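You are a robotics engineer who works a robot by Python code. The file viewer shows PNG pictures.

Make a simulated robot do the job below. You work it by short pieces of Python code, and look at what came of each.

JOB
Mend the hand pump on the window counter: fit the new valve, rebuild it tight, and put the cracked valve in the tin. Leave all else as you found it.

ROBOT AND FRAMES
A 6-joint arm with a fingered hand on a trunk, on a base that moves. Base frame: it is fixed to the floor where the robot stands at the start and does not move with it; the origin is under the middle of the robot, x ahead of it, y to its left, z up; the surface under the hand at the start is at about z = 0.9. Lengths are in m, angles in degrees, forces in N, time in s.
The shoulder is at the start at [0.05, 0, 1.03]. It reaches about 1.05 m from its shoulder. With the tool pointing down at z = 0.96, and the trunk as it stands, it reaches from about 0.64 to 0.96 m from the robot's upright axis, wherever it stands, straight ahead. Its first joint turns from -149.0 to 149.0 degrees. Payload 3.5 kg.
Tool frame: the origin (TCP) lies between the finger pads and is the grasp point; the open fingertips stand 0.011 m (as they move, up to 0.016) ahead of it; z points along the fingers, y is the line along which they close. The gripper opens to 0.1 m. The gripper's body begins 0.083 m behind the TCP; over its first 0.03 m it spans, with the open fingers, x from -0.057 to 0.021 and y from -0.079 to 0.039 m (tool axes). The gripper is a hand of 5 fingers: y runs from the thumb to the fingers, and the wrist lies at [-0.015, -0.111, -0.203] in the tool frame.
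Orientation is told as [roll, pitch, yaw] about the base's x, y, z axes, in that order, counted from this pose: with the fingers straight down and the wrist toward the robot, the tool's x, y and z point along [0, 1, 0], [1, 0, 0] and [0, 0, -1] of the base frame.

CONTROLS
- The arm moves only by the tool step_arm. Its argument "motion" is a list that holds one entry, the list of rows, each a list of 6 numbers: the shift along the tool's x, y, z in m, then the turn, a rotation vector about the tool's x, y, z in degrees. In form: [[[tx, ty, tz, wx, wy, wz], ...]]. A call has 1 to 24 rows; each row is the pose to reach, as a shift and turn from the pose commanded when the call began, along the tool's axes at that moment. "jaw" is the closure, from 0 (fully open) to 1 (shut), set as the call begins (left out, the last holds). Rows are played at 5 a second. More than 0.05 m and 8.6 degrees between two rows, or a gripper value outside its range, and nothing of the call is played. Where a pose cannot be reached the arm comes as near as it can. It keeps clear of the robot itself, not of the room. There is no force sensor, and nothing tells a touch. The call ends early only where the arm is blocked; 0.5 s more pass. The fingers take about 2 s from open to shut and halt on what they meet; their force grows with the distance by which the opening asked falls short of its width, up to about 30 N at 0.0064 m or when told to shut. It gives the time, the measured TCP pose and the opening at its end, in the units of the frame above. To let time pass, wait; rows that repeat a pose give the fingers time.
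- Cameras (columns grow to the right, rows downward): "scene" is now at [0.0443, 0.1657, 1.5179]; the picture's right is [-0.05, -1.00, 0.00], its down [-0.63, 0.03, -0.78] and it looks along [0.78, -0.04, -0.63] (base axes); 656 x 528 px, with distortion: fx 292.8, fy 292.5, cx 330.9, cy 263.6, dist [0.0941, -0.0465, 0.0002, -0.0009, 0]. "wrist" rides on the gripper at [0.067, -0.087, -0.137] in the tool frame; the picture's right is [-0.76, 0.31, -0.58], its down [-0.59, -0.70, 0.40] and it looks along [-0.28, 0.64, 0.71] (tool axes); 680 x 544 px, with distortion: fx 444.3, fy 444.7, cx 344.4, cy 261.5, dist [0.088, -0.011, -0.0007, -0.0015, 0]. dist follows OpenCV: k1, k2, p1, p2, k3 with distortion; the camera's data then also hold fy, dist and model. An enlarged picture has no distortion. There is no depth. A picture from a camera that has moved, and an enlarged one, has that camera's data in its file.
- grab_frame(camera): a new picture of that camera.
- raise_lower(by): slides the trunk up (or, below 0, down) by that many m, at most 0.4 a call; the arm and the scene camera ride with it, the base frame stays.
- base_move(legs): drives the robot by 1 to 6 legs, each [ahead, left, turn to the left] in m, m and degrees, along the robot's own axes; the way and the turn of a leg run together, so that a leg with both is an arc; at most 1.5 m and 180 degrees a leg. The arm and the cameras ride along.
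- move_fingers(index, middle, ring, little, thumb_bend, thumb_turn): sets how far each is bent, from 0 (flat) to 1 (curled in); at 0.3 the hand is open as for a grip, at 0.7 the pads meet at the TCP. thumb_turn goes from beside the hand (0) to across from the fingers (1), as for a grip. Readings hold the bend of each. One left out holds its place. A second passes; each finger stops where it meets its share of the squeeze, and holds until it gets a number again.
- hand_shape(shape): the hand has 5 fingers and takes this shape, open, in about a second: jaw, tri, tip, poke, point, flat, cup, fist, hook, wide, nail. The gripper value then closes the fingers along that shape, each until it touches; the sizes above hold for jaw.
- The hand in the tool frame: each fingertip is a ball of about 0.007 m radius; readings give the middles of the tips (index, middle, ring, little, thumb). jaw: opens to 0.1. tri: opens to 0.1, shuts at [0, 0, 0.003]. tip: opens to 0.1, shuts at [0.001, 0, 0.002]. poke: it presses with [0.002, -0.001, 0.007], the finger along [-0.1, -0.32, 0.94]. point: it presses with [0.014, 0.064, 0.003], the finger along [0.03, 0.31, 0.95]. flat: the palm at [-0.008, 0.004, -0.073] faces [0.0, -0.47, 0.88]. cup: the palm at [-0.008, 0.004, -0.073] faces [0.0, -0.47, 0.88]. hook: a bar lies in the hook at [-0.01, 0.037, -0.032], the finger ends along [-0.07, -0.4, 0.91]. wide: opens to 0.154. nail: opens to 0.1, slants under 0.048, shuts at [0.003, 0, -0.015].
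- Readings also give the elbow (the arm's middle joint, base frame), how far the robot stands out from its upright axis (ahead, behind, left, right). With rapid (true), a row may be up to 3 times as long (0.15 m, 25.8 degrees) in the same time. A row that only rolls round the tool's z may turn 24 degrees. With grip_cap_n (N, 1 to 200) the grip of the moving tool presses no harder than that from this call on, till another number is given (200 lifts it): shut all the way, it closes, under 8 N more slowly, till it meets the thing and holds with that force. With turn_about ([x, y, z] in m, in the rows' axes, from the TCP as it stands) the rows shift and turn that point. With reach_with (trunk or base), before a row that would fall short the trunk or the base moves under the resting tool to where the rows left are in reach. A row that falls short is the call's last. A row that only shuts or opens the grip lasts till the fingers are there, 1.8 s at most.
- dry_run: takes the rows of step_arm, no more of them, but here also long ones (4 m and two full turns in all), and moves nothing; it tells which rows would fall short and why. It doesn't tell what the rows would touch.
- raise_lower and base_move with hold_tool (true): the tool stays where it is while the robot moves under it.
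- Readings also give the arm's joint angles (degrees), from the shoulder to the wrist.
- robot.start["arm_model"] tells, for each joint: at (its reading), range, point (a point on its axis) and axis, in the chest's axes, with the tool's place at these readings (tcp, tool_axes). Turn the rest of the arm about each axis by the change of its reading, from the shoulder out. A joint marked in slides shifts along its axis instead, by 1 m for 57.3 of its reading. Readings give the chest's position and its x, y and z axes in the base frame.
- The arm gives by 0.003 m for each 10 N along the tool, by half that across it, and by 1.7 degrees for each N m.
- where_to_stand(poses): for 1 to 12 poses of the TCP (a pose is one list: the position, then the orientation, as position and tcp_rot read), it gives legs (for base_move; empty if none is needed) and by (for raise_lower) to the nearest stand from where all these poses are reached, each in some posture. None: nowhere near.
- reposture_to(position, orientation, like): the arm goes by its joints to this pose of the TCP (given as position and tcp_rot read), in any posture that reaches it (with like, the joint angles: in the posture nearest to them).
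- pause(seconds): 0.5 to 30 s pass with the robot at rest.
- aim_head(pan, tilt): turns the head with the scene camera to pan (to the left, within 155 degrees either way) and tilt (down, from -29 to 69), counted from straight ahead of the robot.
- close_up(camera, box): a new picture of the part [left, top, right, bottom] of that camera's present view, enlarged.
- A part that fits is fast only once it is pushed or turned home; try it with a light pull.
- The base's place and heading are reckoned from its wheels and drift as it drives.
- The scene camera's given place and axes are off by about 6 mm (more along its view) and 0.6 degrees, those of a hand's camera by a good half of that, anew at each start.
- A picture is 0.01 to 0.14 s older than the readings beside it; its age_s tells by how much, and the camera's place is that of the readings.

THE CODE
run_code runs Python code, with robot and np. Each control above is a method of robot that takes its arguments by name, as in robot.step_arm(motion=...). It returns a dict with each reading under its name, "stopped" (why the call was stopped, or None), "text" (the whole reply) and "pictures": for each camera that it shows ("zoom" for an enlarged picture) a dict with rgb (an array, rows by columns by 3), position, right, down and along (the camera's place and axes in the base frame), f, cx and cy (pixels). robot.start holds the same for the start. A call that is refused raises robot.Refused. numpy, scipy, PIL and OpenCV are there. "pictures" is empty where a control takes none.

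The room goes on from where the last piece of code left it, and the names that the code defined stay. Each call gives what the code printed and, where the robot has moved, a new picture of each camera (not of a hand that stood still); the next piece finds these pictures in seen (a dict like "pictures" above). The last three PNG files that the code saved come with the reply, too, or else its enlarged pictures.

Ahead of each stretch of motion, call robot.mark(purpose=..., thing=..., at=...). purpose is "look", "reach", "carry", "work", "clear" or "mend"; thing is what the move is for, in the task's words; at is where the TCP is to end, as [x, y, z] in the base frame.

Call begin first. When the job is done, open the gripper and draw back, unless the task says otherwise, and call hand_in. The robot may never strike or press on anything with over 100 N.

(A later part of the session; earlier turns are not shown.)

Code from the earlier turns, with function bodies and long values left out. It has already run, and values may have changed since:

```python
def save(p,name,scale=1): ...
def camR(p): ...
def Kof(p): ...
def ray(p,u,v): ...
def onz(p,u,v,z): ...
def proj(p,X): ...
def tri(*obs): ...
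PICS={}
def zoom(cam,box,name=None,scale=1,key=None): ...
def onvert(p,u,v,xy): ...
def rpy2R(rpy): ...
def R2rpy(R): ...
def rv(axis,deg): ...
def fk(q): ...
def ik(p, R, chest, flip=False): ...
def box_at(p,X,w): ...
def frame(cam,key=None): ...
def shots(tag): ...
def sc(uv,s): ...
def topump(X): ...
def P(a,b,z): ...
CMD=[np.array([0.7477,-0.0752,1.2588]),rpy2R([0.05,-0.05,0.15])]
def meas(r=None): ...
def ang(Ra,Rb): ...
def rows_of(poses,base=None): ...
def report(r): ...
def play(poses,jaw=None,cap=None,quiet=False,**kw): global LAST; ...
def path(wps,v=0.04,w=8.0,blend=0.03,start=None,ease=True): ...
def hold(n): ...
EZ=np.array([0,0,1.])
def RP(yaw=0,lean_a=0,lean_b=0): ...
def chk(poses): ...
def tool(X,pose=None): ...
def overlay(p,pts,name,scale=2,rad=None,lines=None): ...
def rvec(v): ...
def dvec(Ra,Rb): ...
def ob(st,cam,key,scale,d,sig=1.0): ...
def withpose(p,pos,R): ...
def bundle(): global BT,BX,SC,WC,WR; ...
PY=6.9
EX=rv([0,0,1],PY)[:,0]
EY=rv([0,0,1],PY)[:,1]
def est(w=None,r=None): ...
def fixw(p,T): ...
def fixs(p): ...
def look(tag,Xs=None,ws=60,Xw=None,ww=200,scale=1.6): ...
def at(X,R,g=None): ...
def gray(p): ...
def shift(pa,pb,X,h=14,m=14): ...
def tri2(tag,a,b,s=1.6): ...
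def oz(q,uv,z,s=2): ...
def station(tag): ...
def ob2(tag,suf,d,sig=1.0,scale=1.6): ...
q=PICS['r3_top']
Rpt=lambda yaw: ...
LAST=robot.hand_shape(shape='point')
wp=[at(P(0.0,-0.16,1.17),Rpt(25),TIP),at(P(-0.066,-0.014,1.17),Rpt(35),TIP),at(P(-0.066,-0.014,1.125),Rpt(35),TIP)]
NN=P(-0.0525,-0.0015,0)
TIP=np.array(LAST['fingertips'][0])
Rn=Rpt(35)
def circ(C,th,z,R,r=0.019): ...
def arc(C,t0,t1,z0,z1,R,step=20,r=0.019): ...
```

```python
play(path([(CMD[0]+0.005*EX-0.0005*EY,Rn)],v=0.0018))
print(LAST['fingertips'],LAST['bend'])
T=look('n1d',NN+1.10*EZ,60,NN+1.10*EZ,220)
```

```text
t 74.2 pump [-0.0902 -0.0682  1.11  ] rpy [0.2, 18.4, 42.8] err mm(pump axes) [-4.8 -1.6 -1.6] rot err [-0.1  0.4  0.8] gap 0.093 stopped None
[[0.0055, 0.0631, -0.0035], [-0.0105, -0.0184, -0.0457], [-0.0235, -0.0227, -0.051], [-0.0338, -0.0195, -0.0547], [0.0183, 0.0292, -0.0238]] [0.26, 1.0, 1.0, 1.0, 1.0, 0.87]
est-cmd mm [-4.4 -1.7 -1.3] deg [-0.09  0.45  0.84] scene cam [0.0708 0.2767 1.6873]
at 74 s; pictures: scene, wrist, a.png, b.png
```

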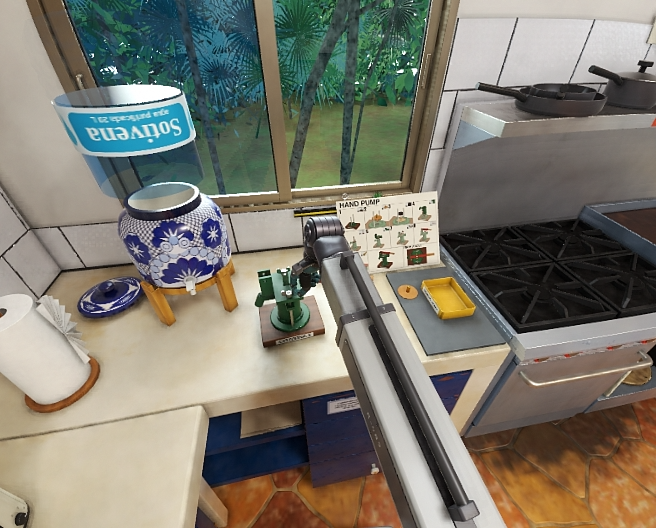

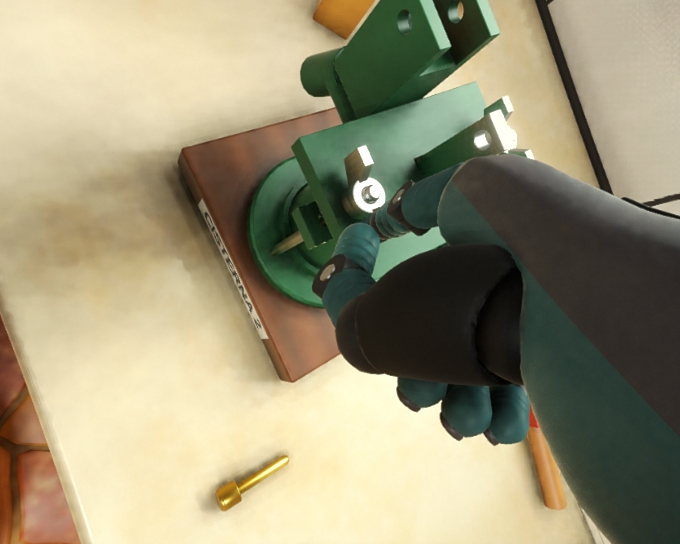

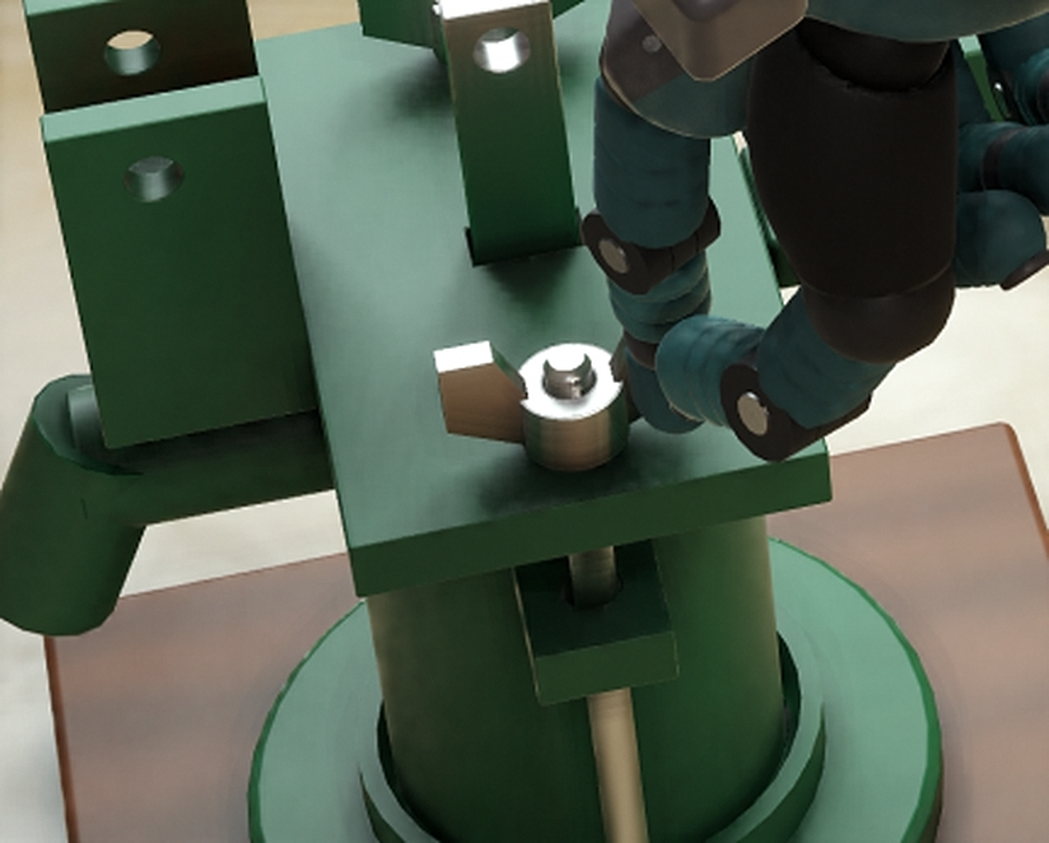

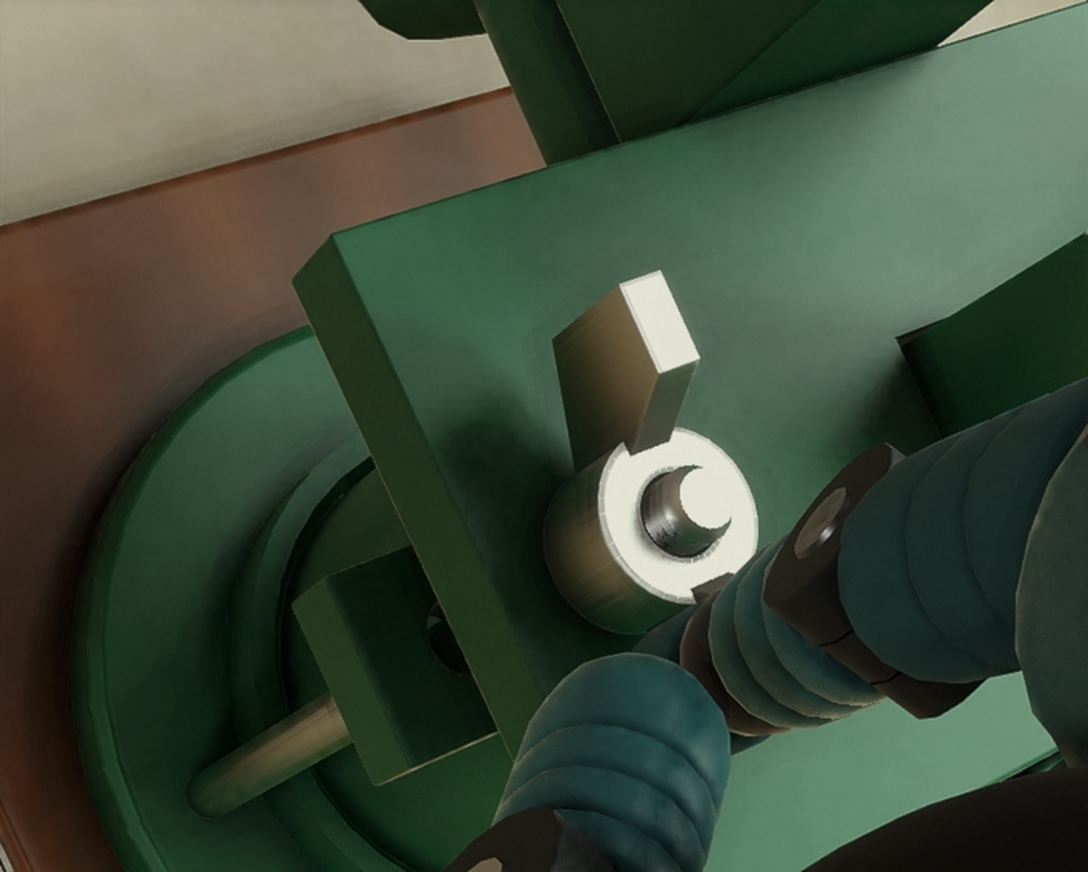

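```python
robot.mark(purpose='mend',thing='near wing nut',at=[float(x) for x in CMD[0]+0.035*EZ])
p0=CMD[0].copy()
play(path([(p0-0.007*EX-0.003*EY,Rn),(p0-0.009*EX-0.004*EY+0.04*EZ,Rn)],v=0.012,blend=0.002))
print(LAST['fingertips'],LAST['bend'])
T=look('n1e',NN+1.08*EZ+0.01*EX,90,NN+1.10*EZ+0.02*EX,330,2)
```

```text
t 75.9 pump [-0.0945 -0.0712  1.1525] rpy [-0.1, 17.9, 41.8] err mm(pump axes) [-0.1 -0.7  0.9] rot err [-0.  -0.1 -0.1] gap 0.0002 stopped None
[[0.0142, 0.062, -0.0029], [-0.0105, -0.0184, -0.0457], [-0.0235, -0.0227, -0.051], [-0.0338, -0.0195, -0.0547], [0.0183, 0.0292, -0.0238]] [0.26, 1.0, 1.0, 1.0, 1.0, 0.87]
est-cmd mm [ 0.  -0.5  0.3] deg [ 0.   -0.13 -0.03] scene cam [0.073  0.2775 1.6872]
at 76 s; pictures: scene, wrist, a.png, b.png
```

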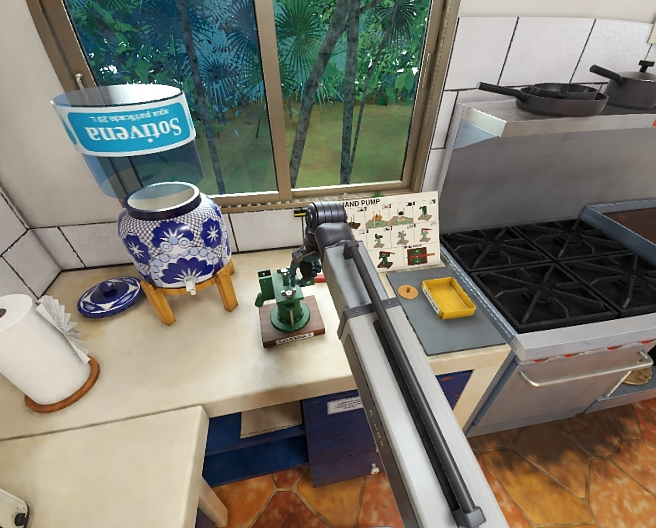

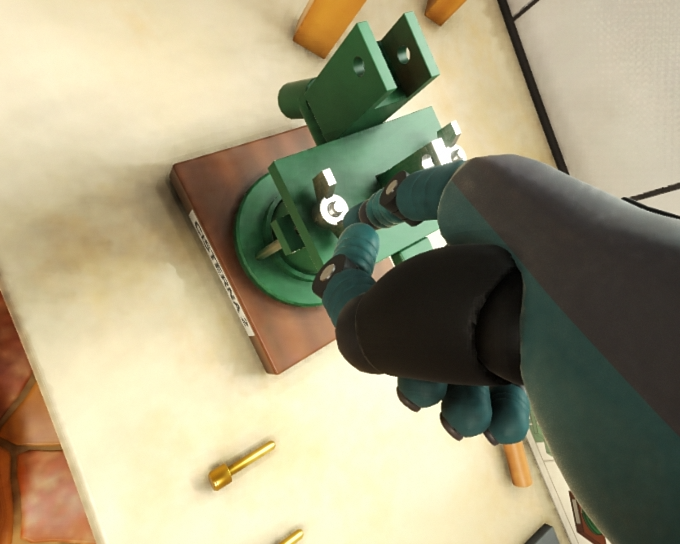

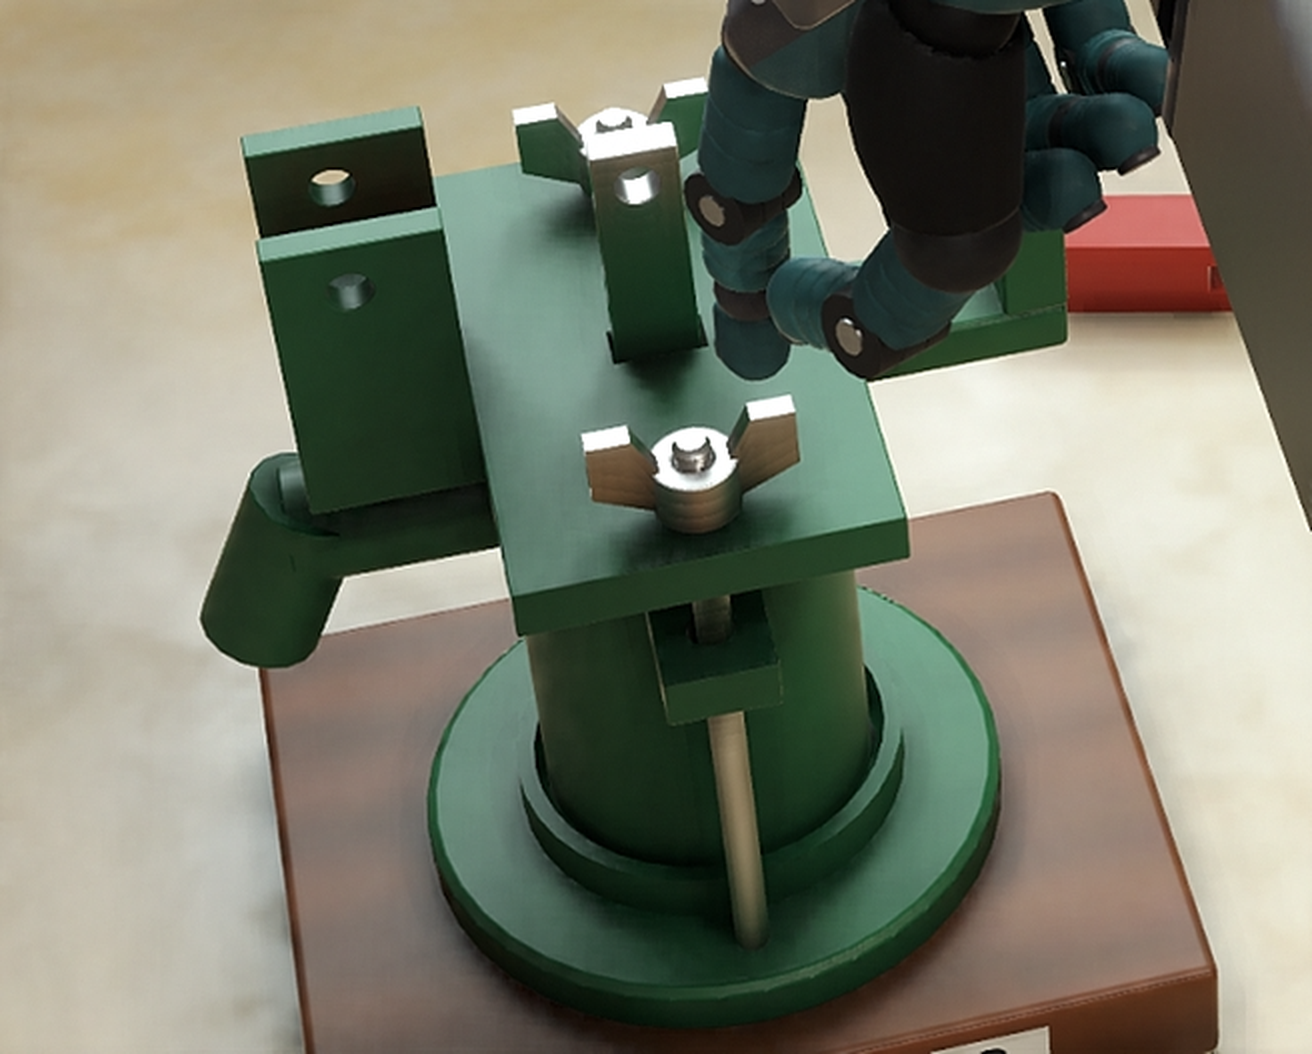

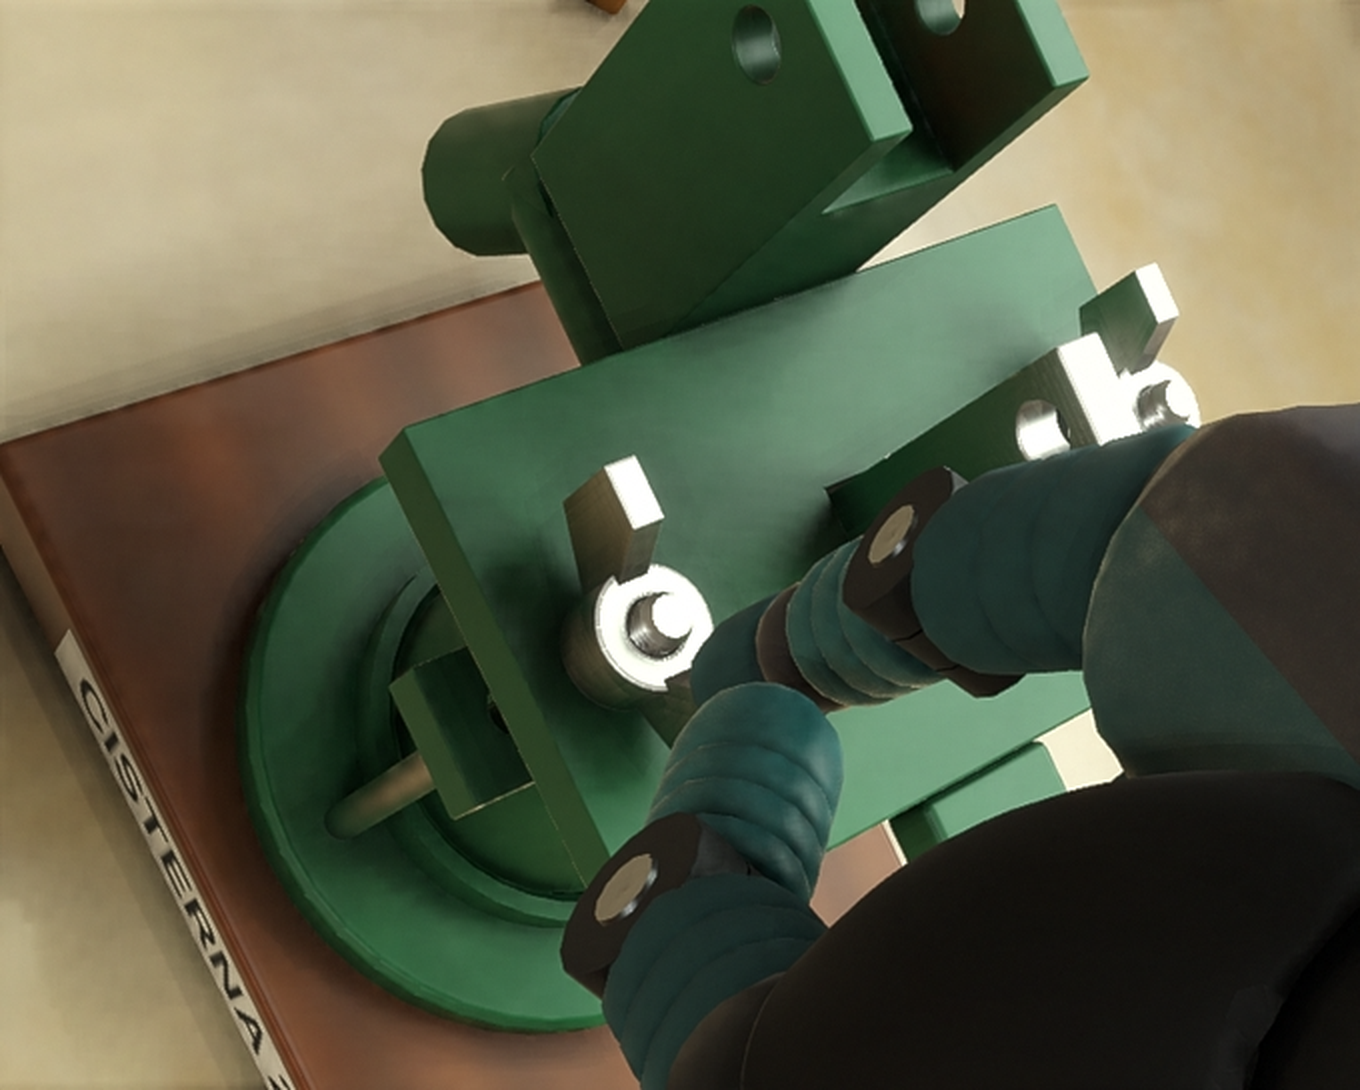

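```python
for n,a,b in [('rodN',(691,443),(676,612)),('rodF',(614,117),(1180,400)),('capFTL',(513,598),(405,427)),('wingLf',(583,452),(604,465)),('plTFL',(588,161),(1057,347)),('chkNR',(442,226),(873,139))]: print(n,tri2('n1e',a,b,2))
q=PICS['n1e_sz']
for n,uv,z in [('rodN',(691,443),1.0965),('rodF',(614,117),1.0965),('capFTL',(513,598),1.078),('capFTR',(906,519),1.078),('wLf',(583,452),1.101),('wRf',(795,413),1.101),('fwLf',(514,126),1.101),('BR',(1055,492),.9295),('FR',(1215,970),.9295)]: print(n,oz(q,uv,z))
LAST=robot.move_fingers(index=0.28,middle=1.0,ring=0.46,little=1.0,thumb_bend=0.35,thumb_turn=1.0)
print(LAST['fingertips'],LAST['bend'])
T=look('n1f',NN+1.13*EZ+0.0*EX,90,NN+1.13*EZ,400,1.6)
```

```text
rodN (array([-0.0326, -0.01  ,  1.0924]), array([0.0147, 0.0997, 0.0302]), [0.0003, 0.0003])
rodF (array([ 0.0703, -0.0009,  1.0944]), array([-0.0368,  0.1844,  0.0009]), [0.0, 0.0])
capFTL (array([-0.0535,  0.0279,  1.0764]), array([0.0578, 0.109 , 0.044 ]), [0.0002, 0.0002])
wingLf (array([-0.0393,  0.0107,  1.0998]), array([0.0355, 0.1035, 0.0212]), [0.0001, 0.0001])
plTFL (array([0.014 , 0.004 , 1.1298]), array([-0.0006,  0.1322, -0.0195]), [0.0001, 0.0001])
chkNR (array([-0.0085,  0.0329,  1.1362]), array([ 0.0361,  0.1284, -0.0251]), [0.0001, 0.0001])
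rodN [-0.037  -0.0104  1.0965]
rodF [ 0.0678 -0.0009  1.0965]
capFTL [-0.0551  0.0276  1.078 ]
capFTR [-0.0475 -0.0511  1.078 ]
wLf [-0.0404  0.0107  1.101 ]
wRf [-0.0369 -0.0314  1.101 ]
fwLf [0.0631 0.0203 1.101 ]
BR [ 0.1034 -0.0963  0.9295]
FR [-0.0529 -0.1112  0.9295]
[[0.0062, 0.0586, -0.0012], [-0.0105, -0.0184, -0.0457], [-0.0273, 0.0112, -0.0097], [-0.033, -0.0198, -0.0555], [-0.0003, -0.0524, 0.0045]] [0.28, 1.0, 0.72, 1.0, 0.35, 0.98]
est-cmd mm [ 0.2 -0.8 -0.8] deg [ 0.   -0.12 -0.06] scene cam [0.073  0.2774 1.6872]
at 77 s; pictures: scene, wrist, a.png, b.png
```

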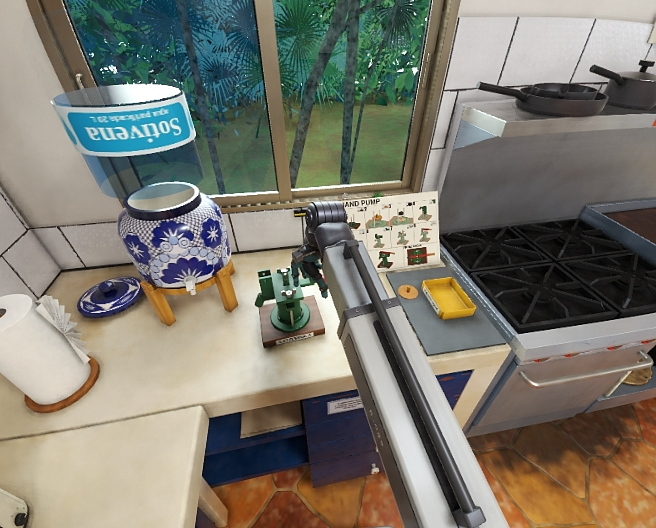

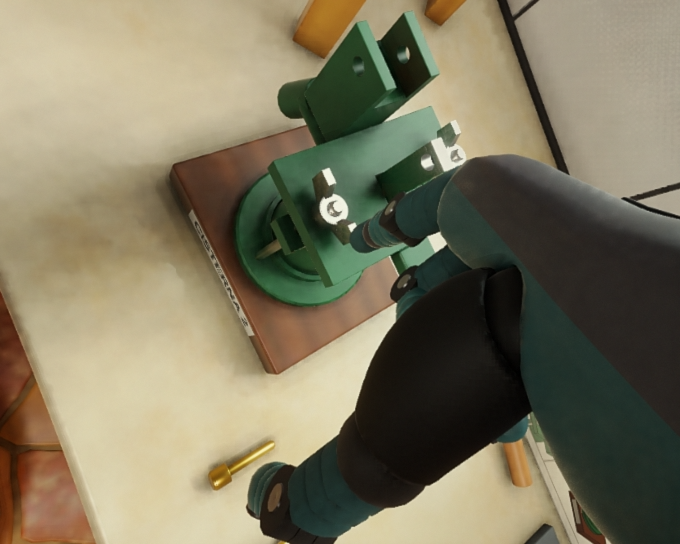

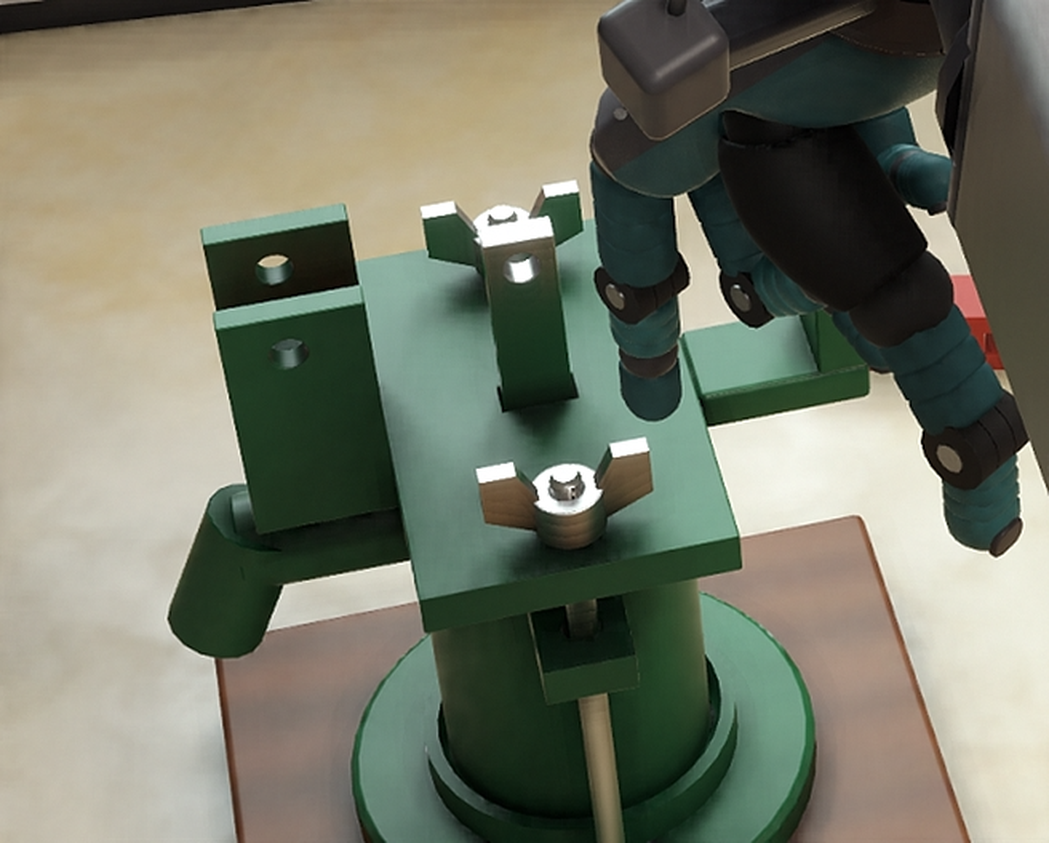

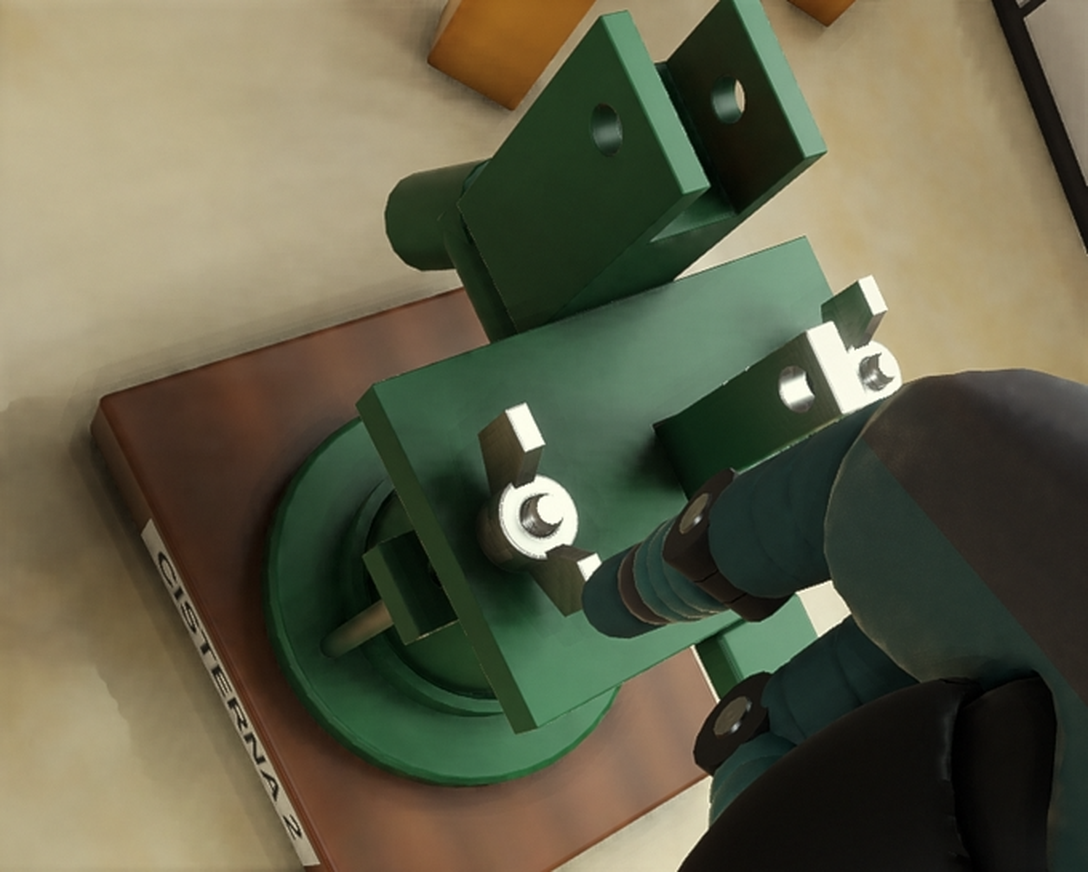

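```python
QC=P(0.0162,-0.0056,0);QY=PY+5.2
def Q(a,b,z): return QC+rv([0,0,1],QY)@np.array([a,b,z])
def toQ(X): return rv([0,0,1],-QY)@(np.array(X)-QC)
def RQ(yaw=0,lean_a=0,lean_b=0): return rv(EZ,QY-PY)@RP(yaw,lean_a,lean_b)
def axesQ():
    global QX,QB
    QX=rv([0,0,1],QY)[:,0];QB=rv([0,0,1],QY)[:,1]
axesQ()
NN=Q(-0.052,0,0);NF=Q(0.052,0,0)
FK=np.array([-0.011,0.047,0.0005])
robot.mark(purpose='reach',thing='near wing nut',at=[float(x) for x in at(NN+1.097*EZ,RQ(0),FK)[0]])
wp=[at(NN+1.135*EZ-0.006*QX,RQ(0),FK)];chk(wp)
play(path(wp,v=0.02))
print(LAST['fingertips'],LAST['bend'])
T=look('n1g',NN+1.12*EZ,70,NN+1.115*EZ,300,1.6)
```

```text
[-0.0894 -0.0042  1.1355] [-25. 105.   0.   3.  -9. -69.  14.] True
t 79.4 pump [-0.0895 -0.0059  1.1355] rpy [-0.3, 0.0, 12.1] err mm(pump axes) [-0.1 -1.7  0. ] rot err [-0.3 -0.1 -0. ] gap 0.0955 stopped None
[[0.0062, 0.0586, -0.0012], [-0.0105, -0.0184, -0.0457], [-0.0266, 0.037, 0.0001], [-0.033, -0.0198, -0.0555], [-0.0003, -0.0524, 0.0045]] [0.28, 1.0, 0.46, 1.0, 0.35, 0.98]
est-cmd mm [-0.4 -2.1  0.2] deg [-0.22 -0.06  0.06] scene cam [0.0727 0.2777 1.6872]
at 79 s; pictures: scene, wrist, a.png, b.png
```

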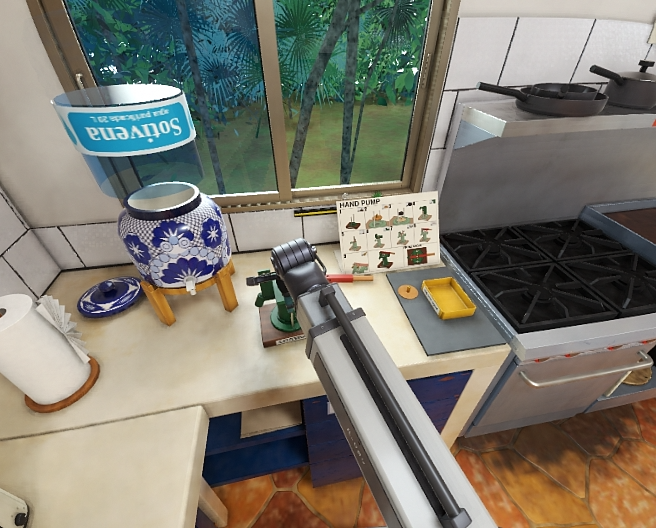

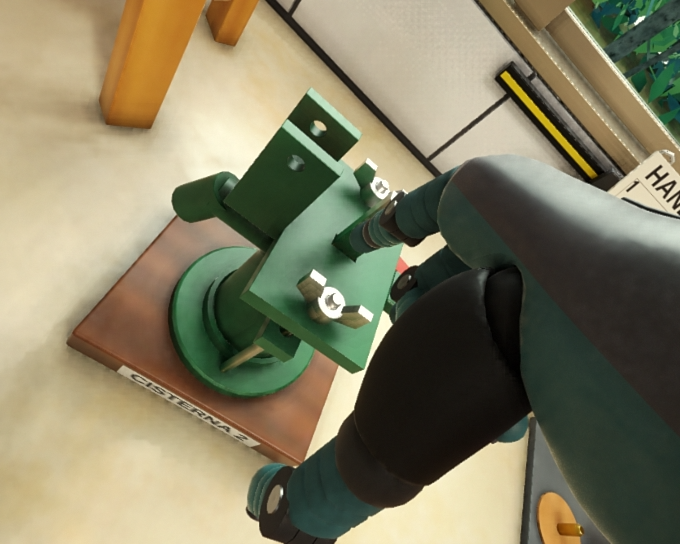

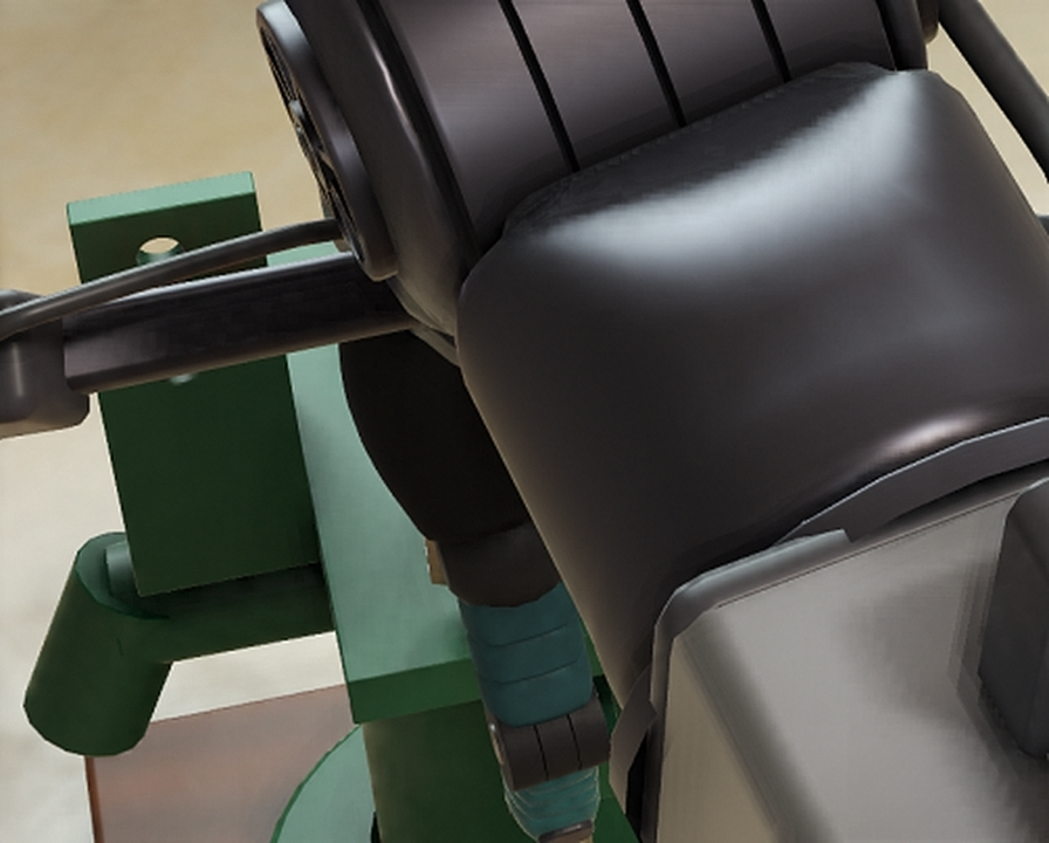

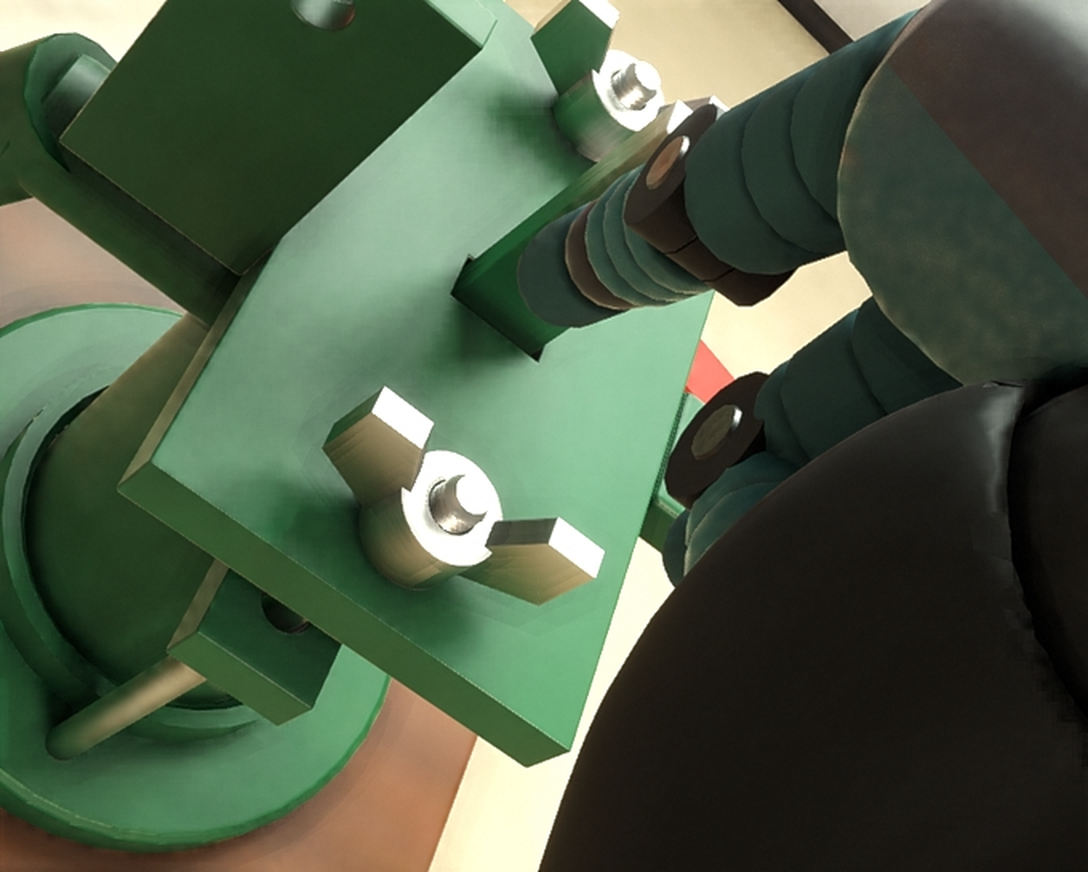

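```python
w=PICS['n1g_wz']
print('rod',toQ(onz(w,*sc((468,494),1.6),1.0965)),'wing',toQ(onz(w,*sc((371,412),1.6),1.101)),toQ(onz(w,*sc((596,578),1.6),1.101)),'far',toQ(onz(w,*sc((643,77),1.6),1.0965)))
s=PICS['n1g_s']
PICS['lev_s']=fixs(zoom('scene',box_at(s,P(0.19,-0.26,0.915),60),'c.png',1.6))
FK=(np.array(LAST['fingertips'][0])+np.array(LAST['fingertips'][2]))/2
BIAS=0.0012*QB
def fork(C,yaw,z): return at(C+BIAS+z*EZ,RQ(yaw),FK)
play(path([fork(NN,-9,1.115),fork(NN,-9,1.095)],v=0.012,w=4,blend=0.005))
print(LAST['fingertips'],LAST['bend'])
T=look('n1h',None,70,NN+1.10*EZ,240,1.6)
```

```text
rod [-0.0536 -0.0003  1.0965] wing [-0.0557  0.0199  1.101 ] [-0.0554 -0.0224  1.101 ] far [ 0.0494 -0.0004  1.0965]
t 81.0 pump [-0.0832  0.0031  1.0947] rpy [-0.3, -0.1, 3.1] err mm(pump axes) [-0.5 -1.2  0.3] rot err [-0.3 -0.1 -0. ] gap 0.0955 stopped None
[[0.0062, 0.0586, -0.0012], [-0.0105, -0.0184, -0.0457], [-0.0266, 0.037, 0.0001], [-0.033, -0.0198, -0.0555], [-0.0003, -0.0524, 0.0045]] [0.28, 1.0, 0.46, 1.0, 0.35, 0.98]
est-cmd mm [-0.3 -1.6  0.5] deg [-0.3  -0.08  0.06] scene cam [0.0728 0.2778 1.6872]
at 81 s; pictures: scene, wrist, c.png, b.png
```

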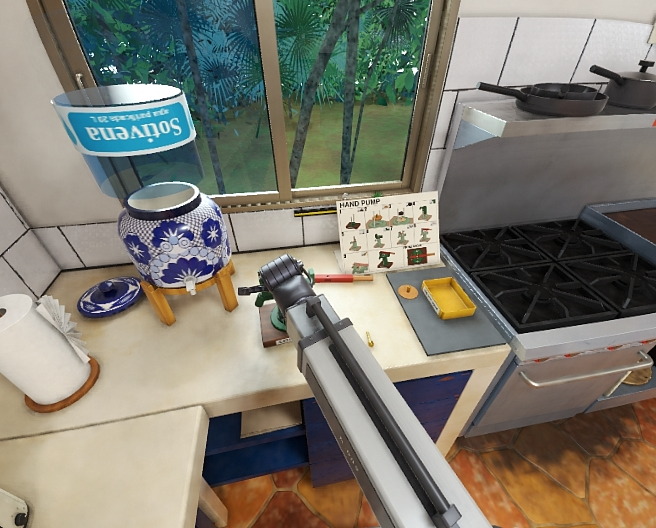

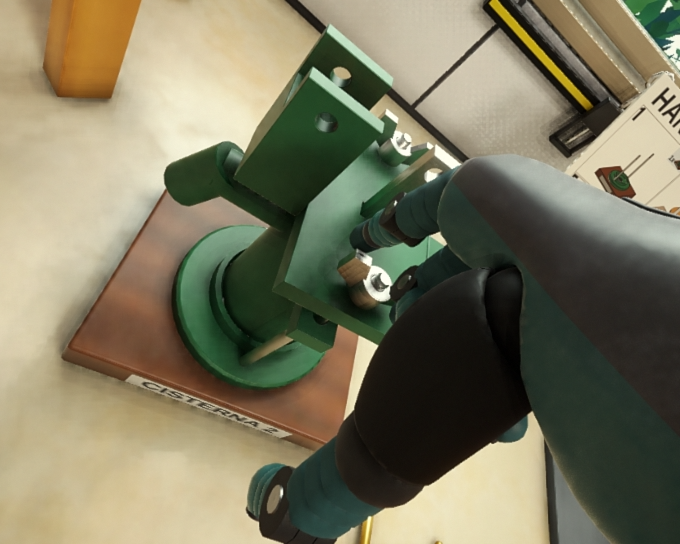

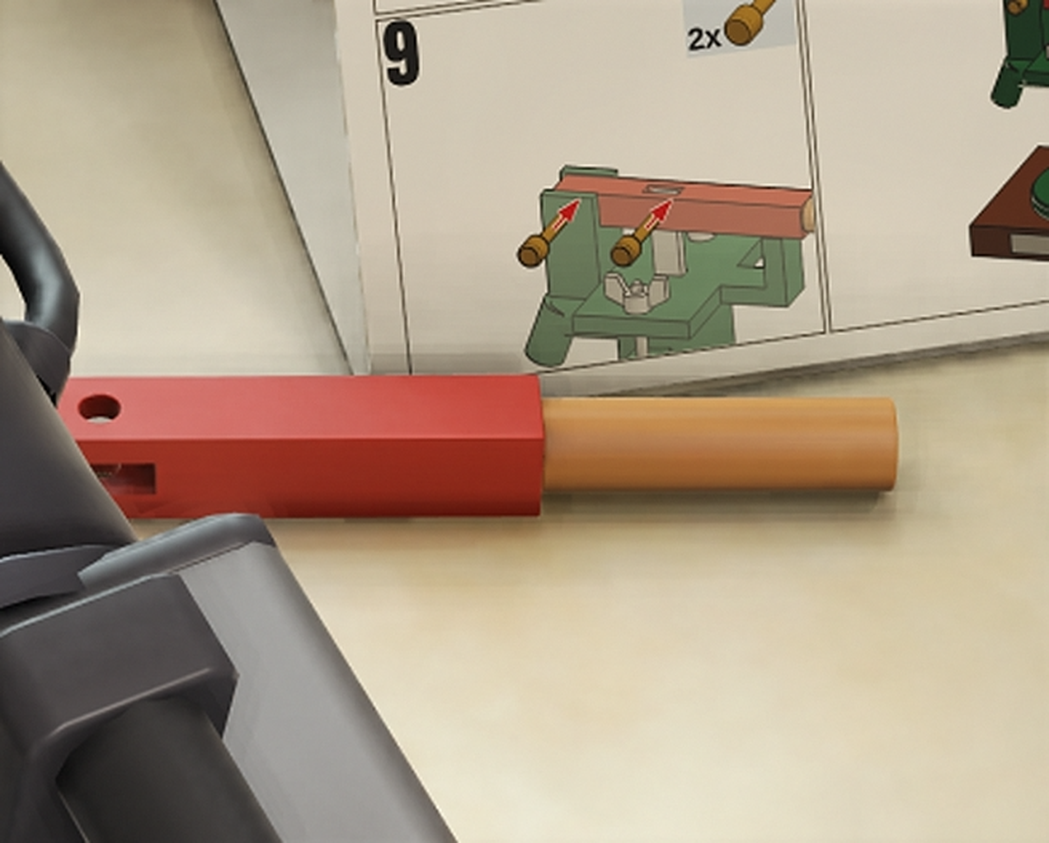

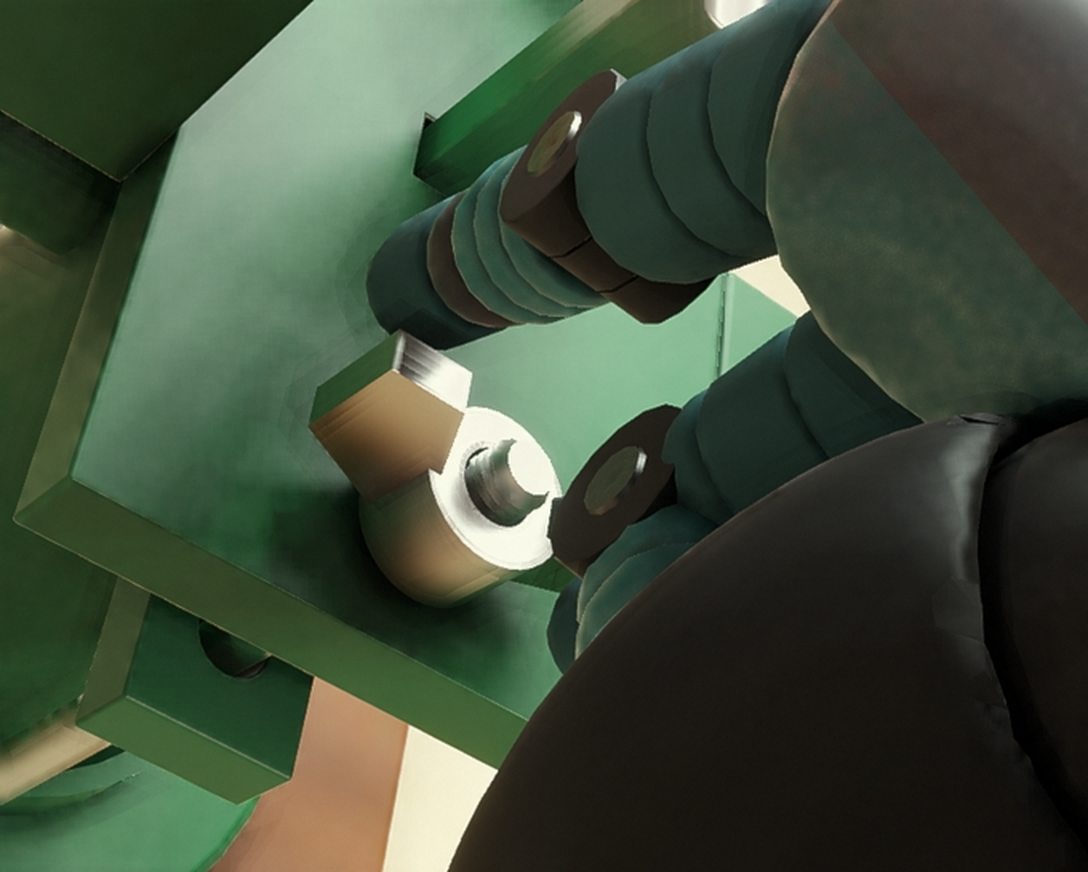

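```python
NN=Q(-0.0528,-0.0002,0)
robot.mark(purpose='work',thing='near wing nut',at=[float(x) for x in fork(NN,30,1.095)[0]])
play([fork(NN,y,1.095) for y in np.linspace(-9,30,9)[1:]])
print(LAST['fingertips'],LAST['bend'])
T=look('n1i',NN+1.10*EZ,70,NN+1.10*EZ,240,1.6)
```

```text
t 83.0 pump [-0.082  -0.03    1.0943] rpy [-0.3, 0.0, 42.1] err mm(pump axes) [-0.6 -1.4 -0.1] rot err [-0.2 -0.2 -0. ] gap 0.0886 stopped None
[[0.0057, 0.0522, 0.0011], [-0.0105, -0.0184, -0.0457], [-0.0289, 0.0471, -0.0009], [-0.033, -0.0198, -0.0555], [-0.0003, -0.0524, 0.0045]] [0.34, 1.0, 0.38, 1.0, 0.35, 0.98]
est-cmd mm [-0.1 -2.2 -0.3] deg [-0.24 -0.14 -0.01] scene cam [0.0729 0.2775 1.6872]
at 83 s; pictures: scene, wrist, a.png, b.png
```

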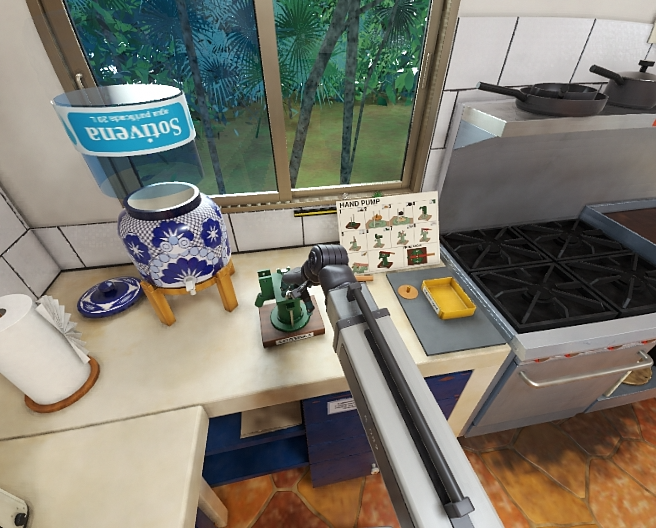

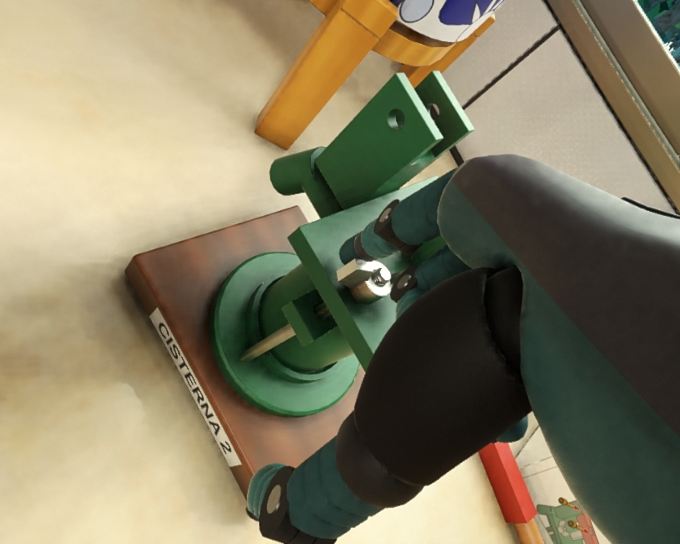

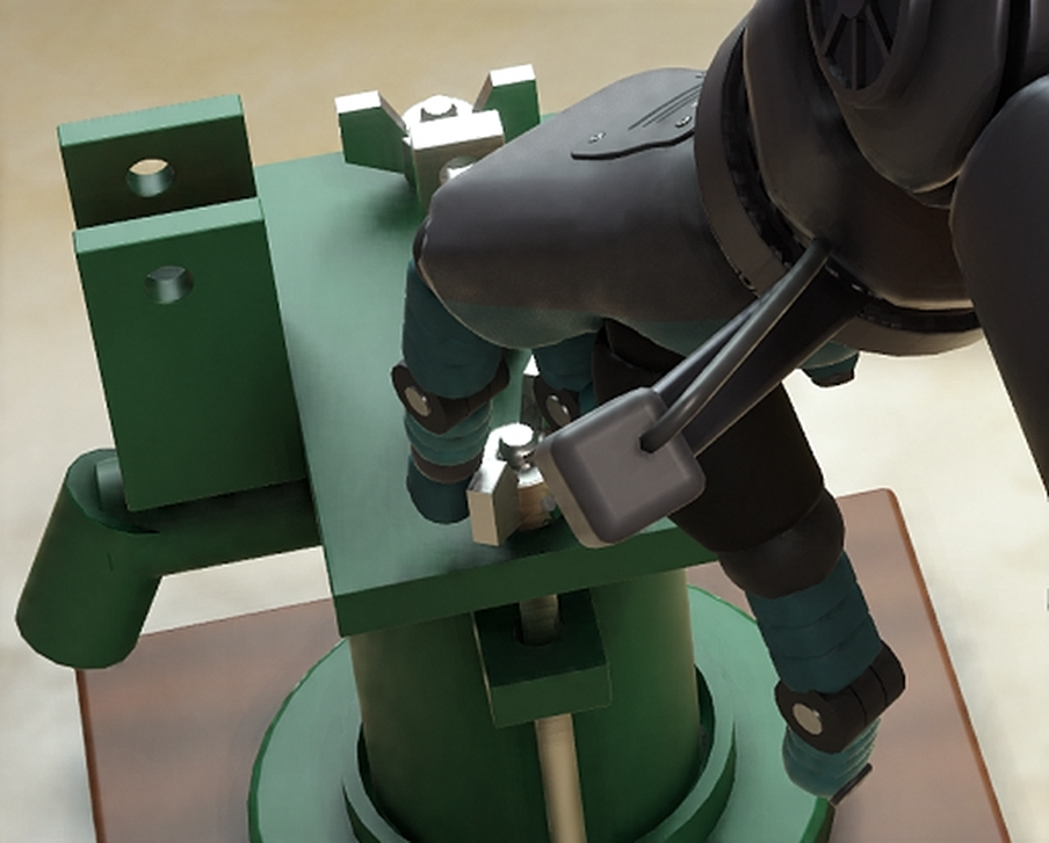

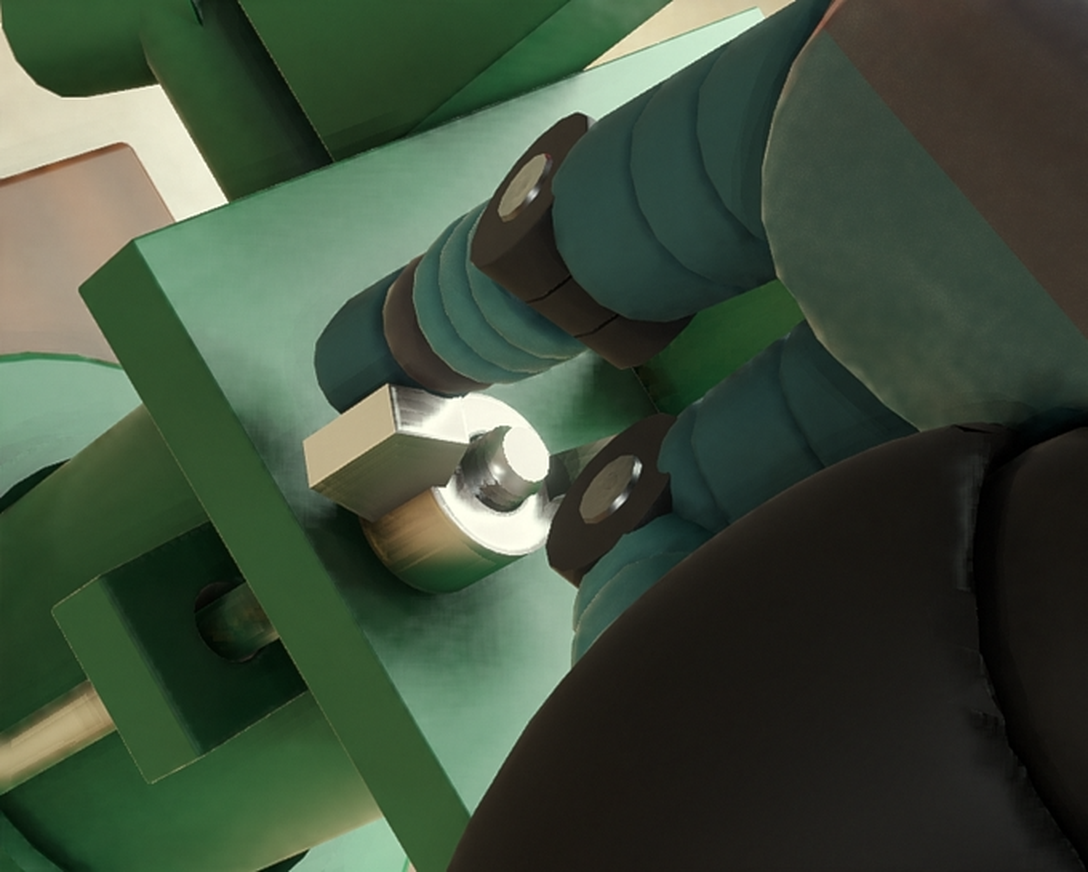

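```python
LAST=robot.move_fingers(ring=1.0);print(LAST['fingertips'],LAST['bend'])
TIP=np.array(LAST['fingertips'][0]);Rn=CMD[1].copy()
def circ(C,th,z,R,r=0.019): return at(C+BIAS+r*(np.cos(np.radians(th))*QX+np.sin(np.radians(th))*QB)+z*EZ,R,TIP)
d=toQ(tool(TIP)-BIAS)-toQ(NN);th0=np.degrees(np.arctan2(d[1],d[0]));print(th0,np.hypot(d[0],d[1]),d[2])
LAST=robot.pause(seconds=0.6);print(LAST['fingertips'],LAST['bend'])
play(arc(NN,th0,th0+360,1.095,1.098,Rn,step=22))
print(LAST['fingertips'],LAST['bend'])
T=look('n1j',NN+1.10*EZ,70,NN+1.10*EZ,240,1.6)
```

```text
[[0.0065, 0.0593, -0.001], [-0.0105, -0.0184, -0.0457], [-0.0251, -0.0084, -0.0141], [-0.033, -0.0198, -0.0555], [-0.0003, -0.0524, 0.0045]] [0.28, 1.0, 0.8, 1.0, 0.35, 0.98]
85.4478175494741 0.020276587484091134 1.0954499999999998
[[0.0065, 0.0593, -0.001], [-0.0105, -0.0184, -0.0457], [-0.0223, -0.0231, -0.0359], [-0.033, -0.0198, -0.0555], [-0.0003, -0.0524, 0.0045]] [0.28, 1.0, 0.93, 1.0, 0.35, 0.98]
t 88.8 pump [-0.0806 -0.0291  1.0974] rpy [-0.1, 0.1, 42.0] err mm(pump axes) [0.8 0.8 0.4] rot err [-0.1  0.  -0.1] gap 0.097 stopped None
[[0.0173, 0.0588, -0.0018], [-0.0105, -0.0184, -0.0457], [-0.0234, -0.0218, -0.0505], [-0.0343, -0.0195, -0.055], [-0.0003, -0.0524, 0.0045]] [0.27, 1.0, 0.99, 1.0, 0.35, 0.98]
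est-cmd mm [ 0.6 -0.4  0.4] deg [-0.18 -0.   -0.08] scene cam [0.0727 0.2776 1.6872]
at 89 s; pictures: scene, wrist, a.png, b.png
```

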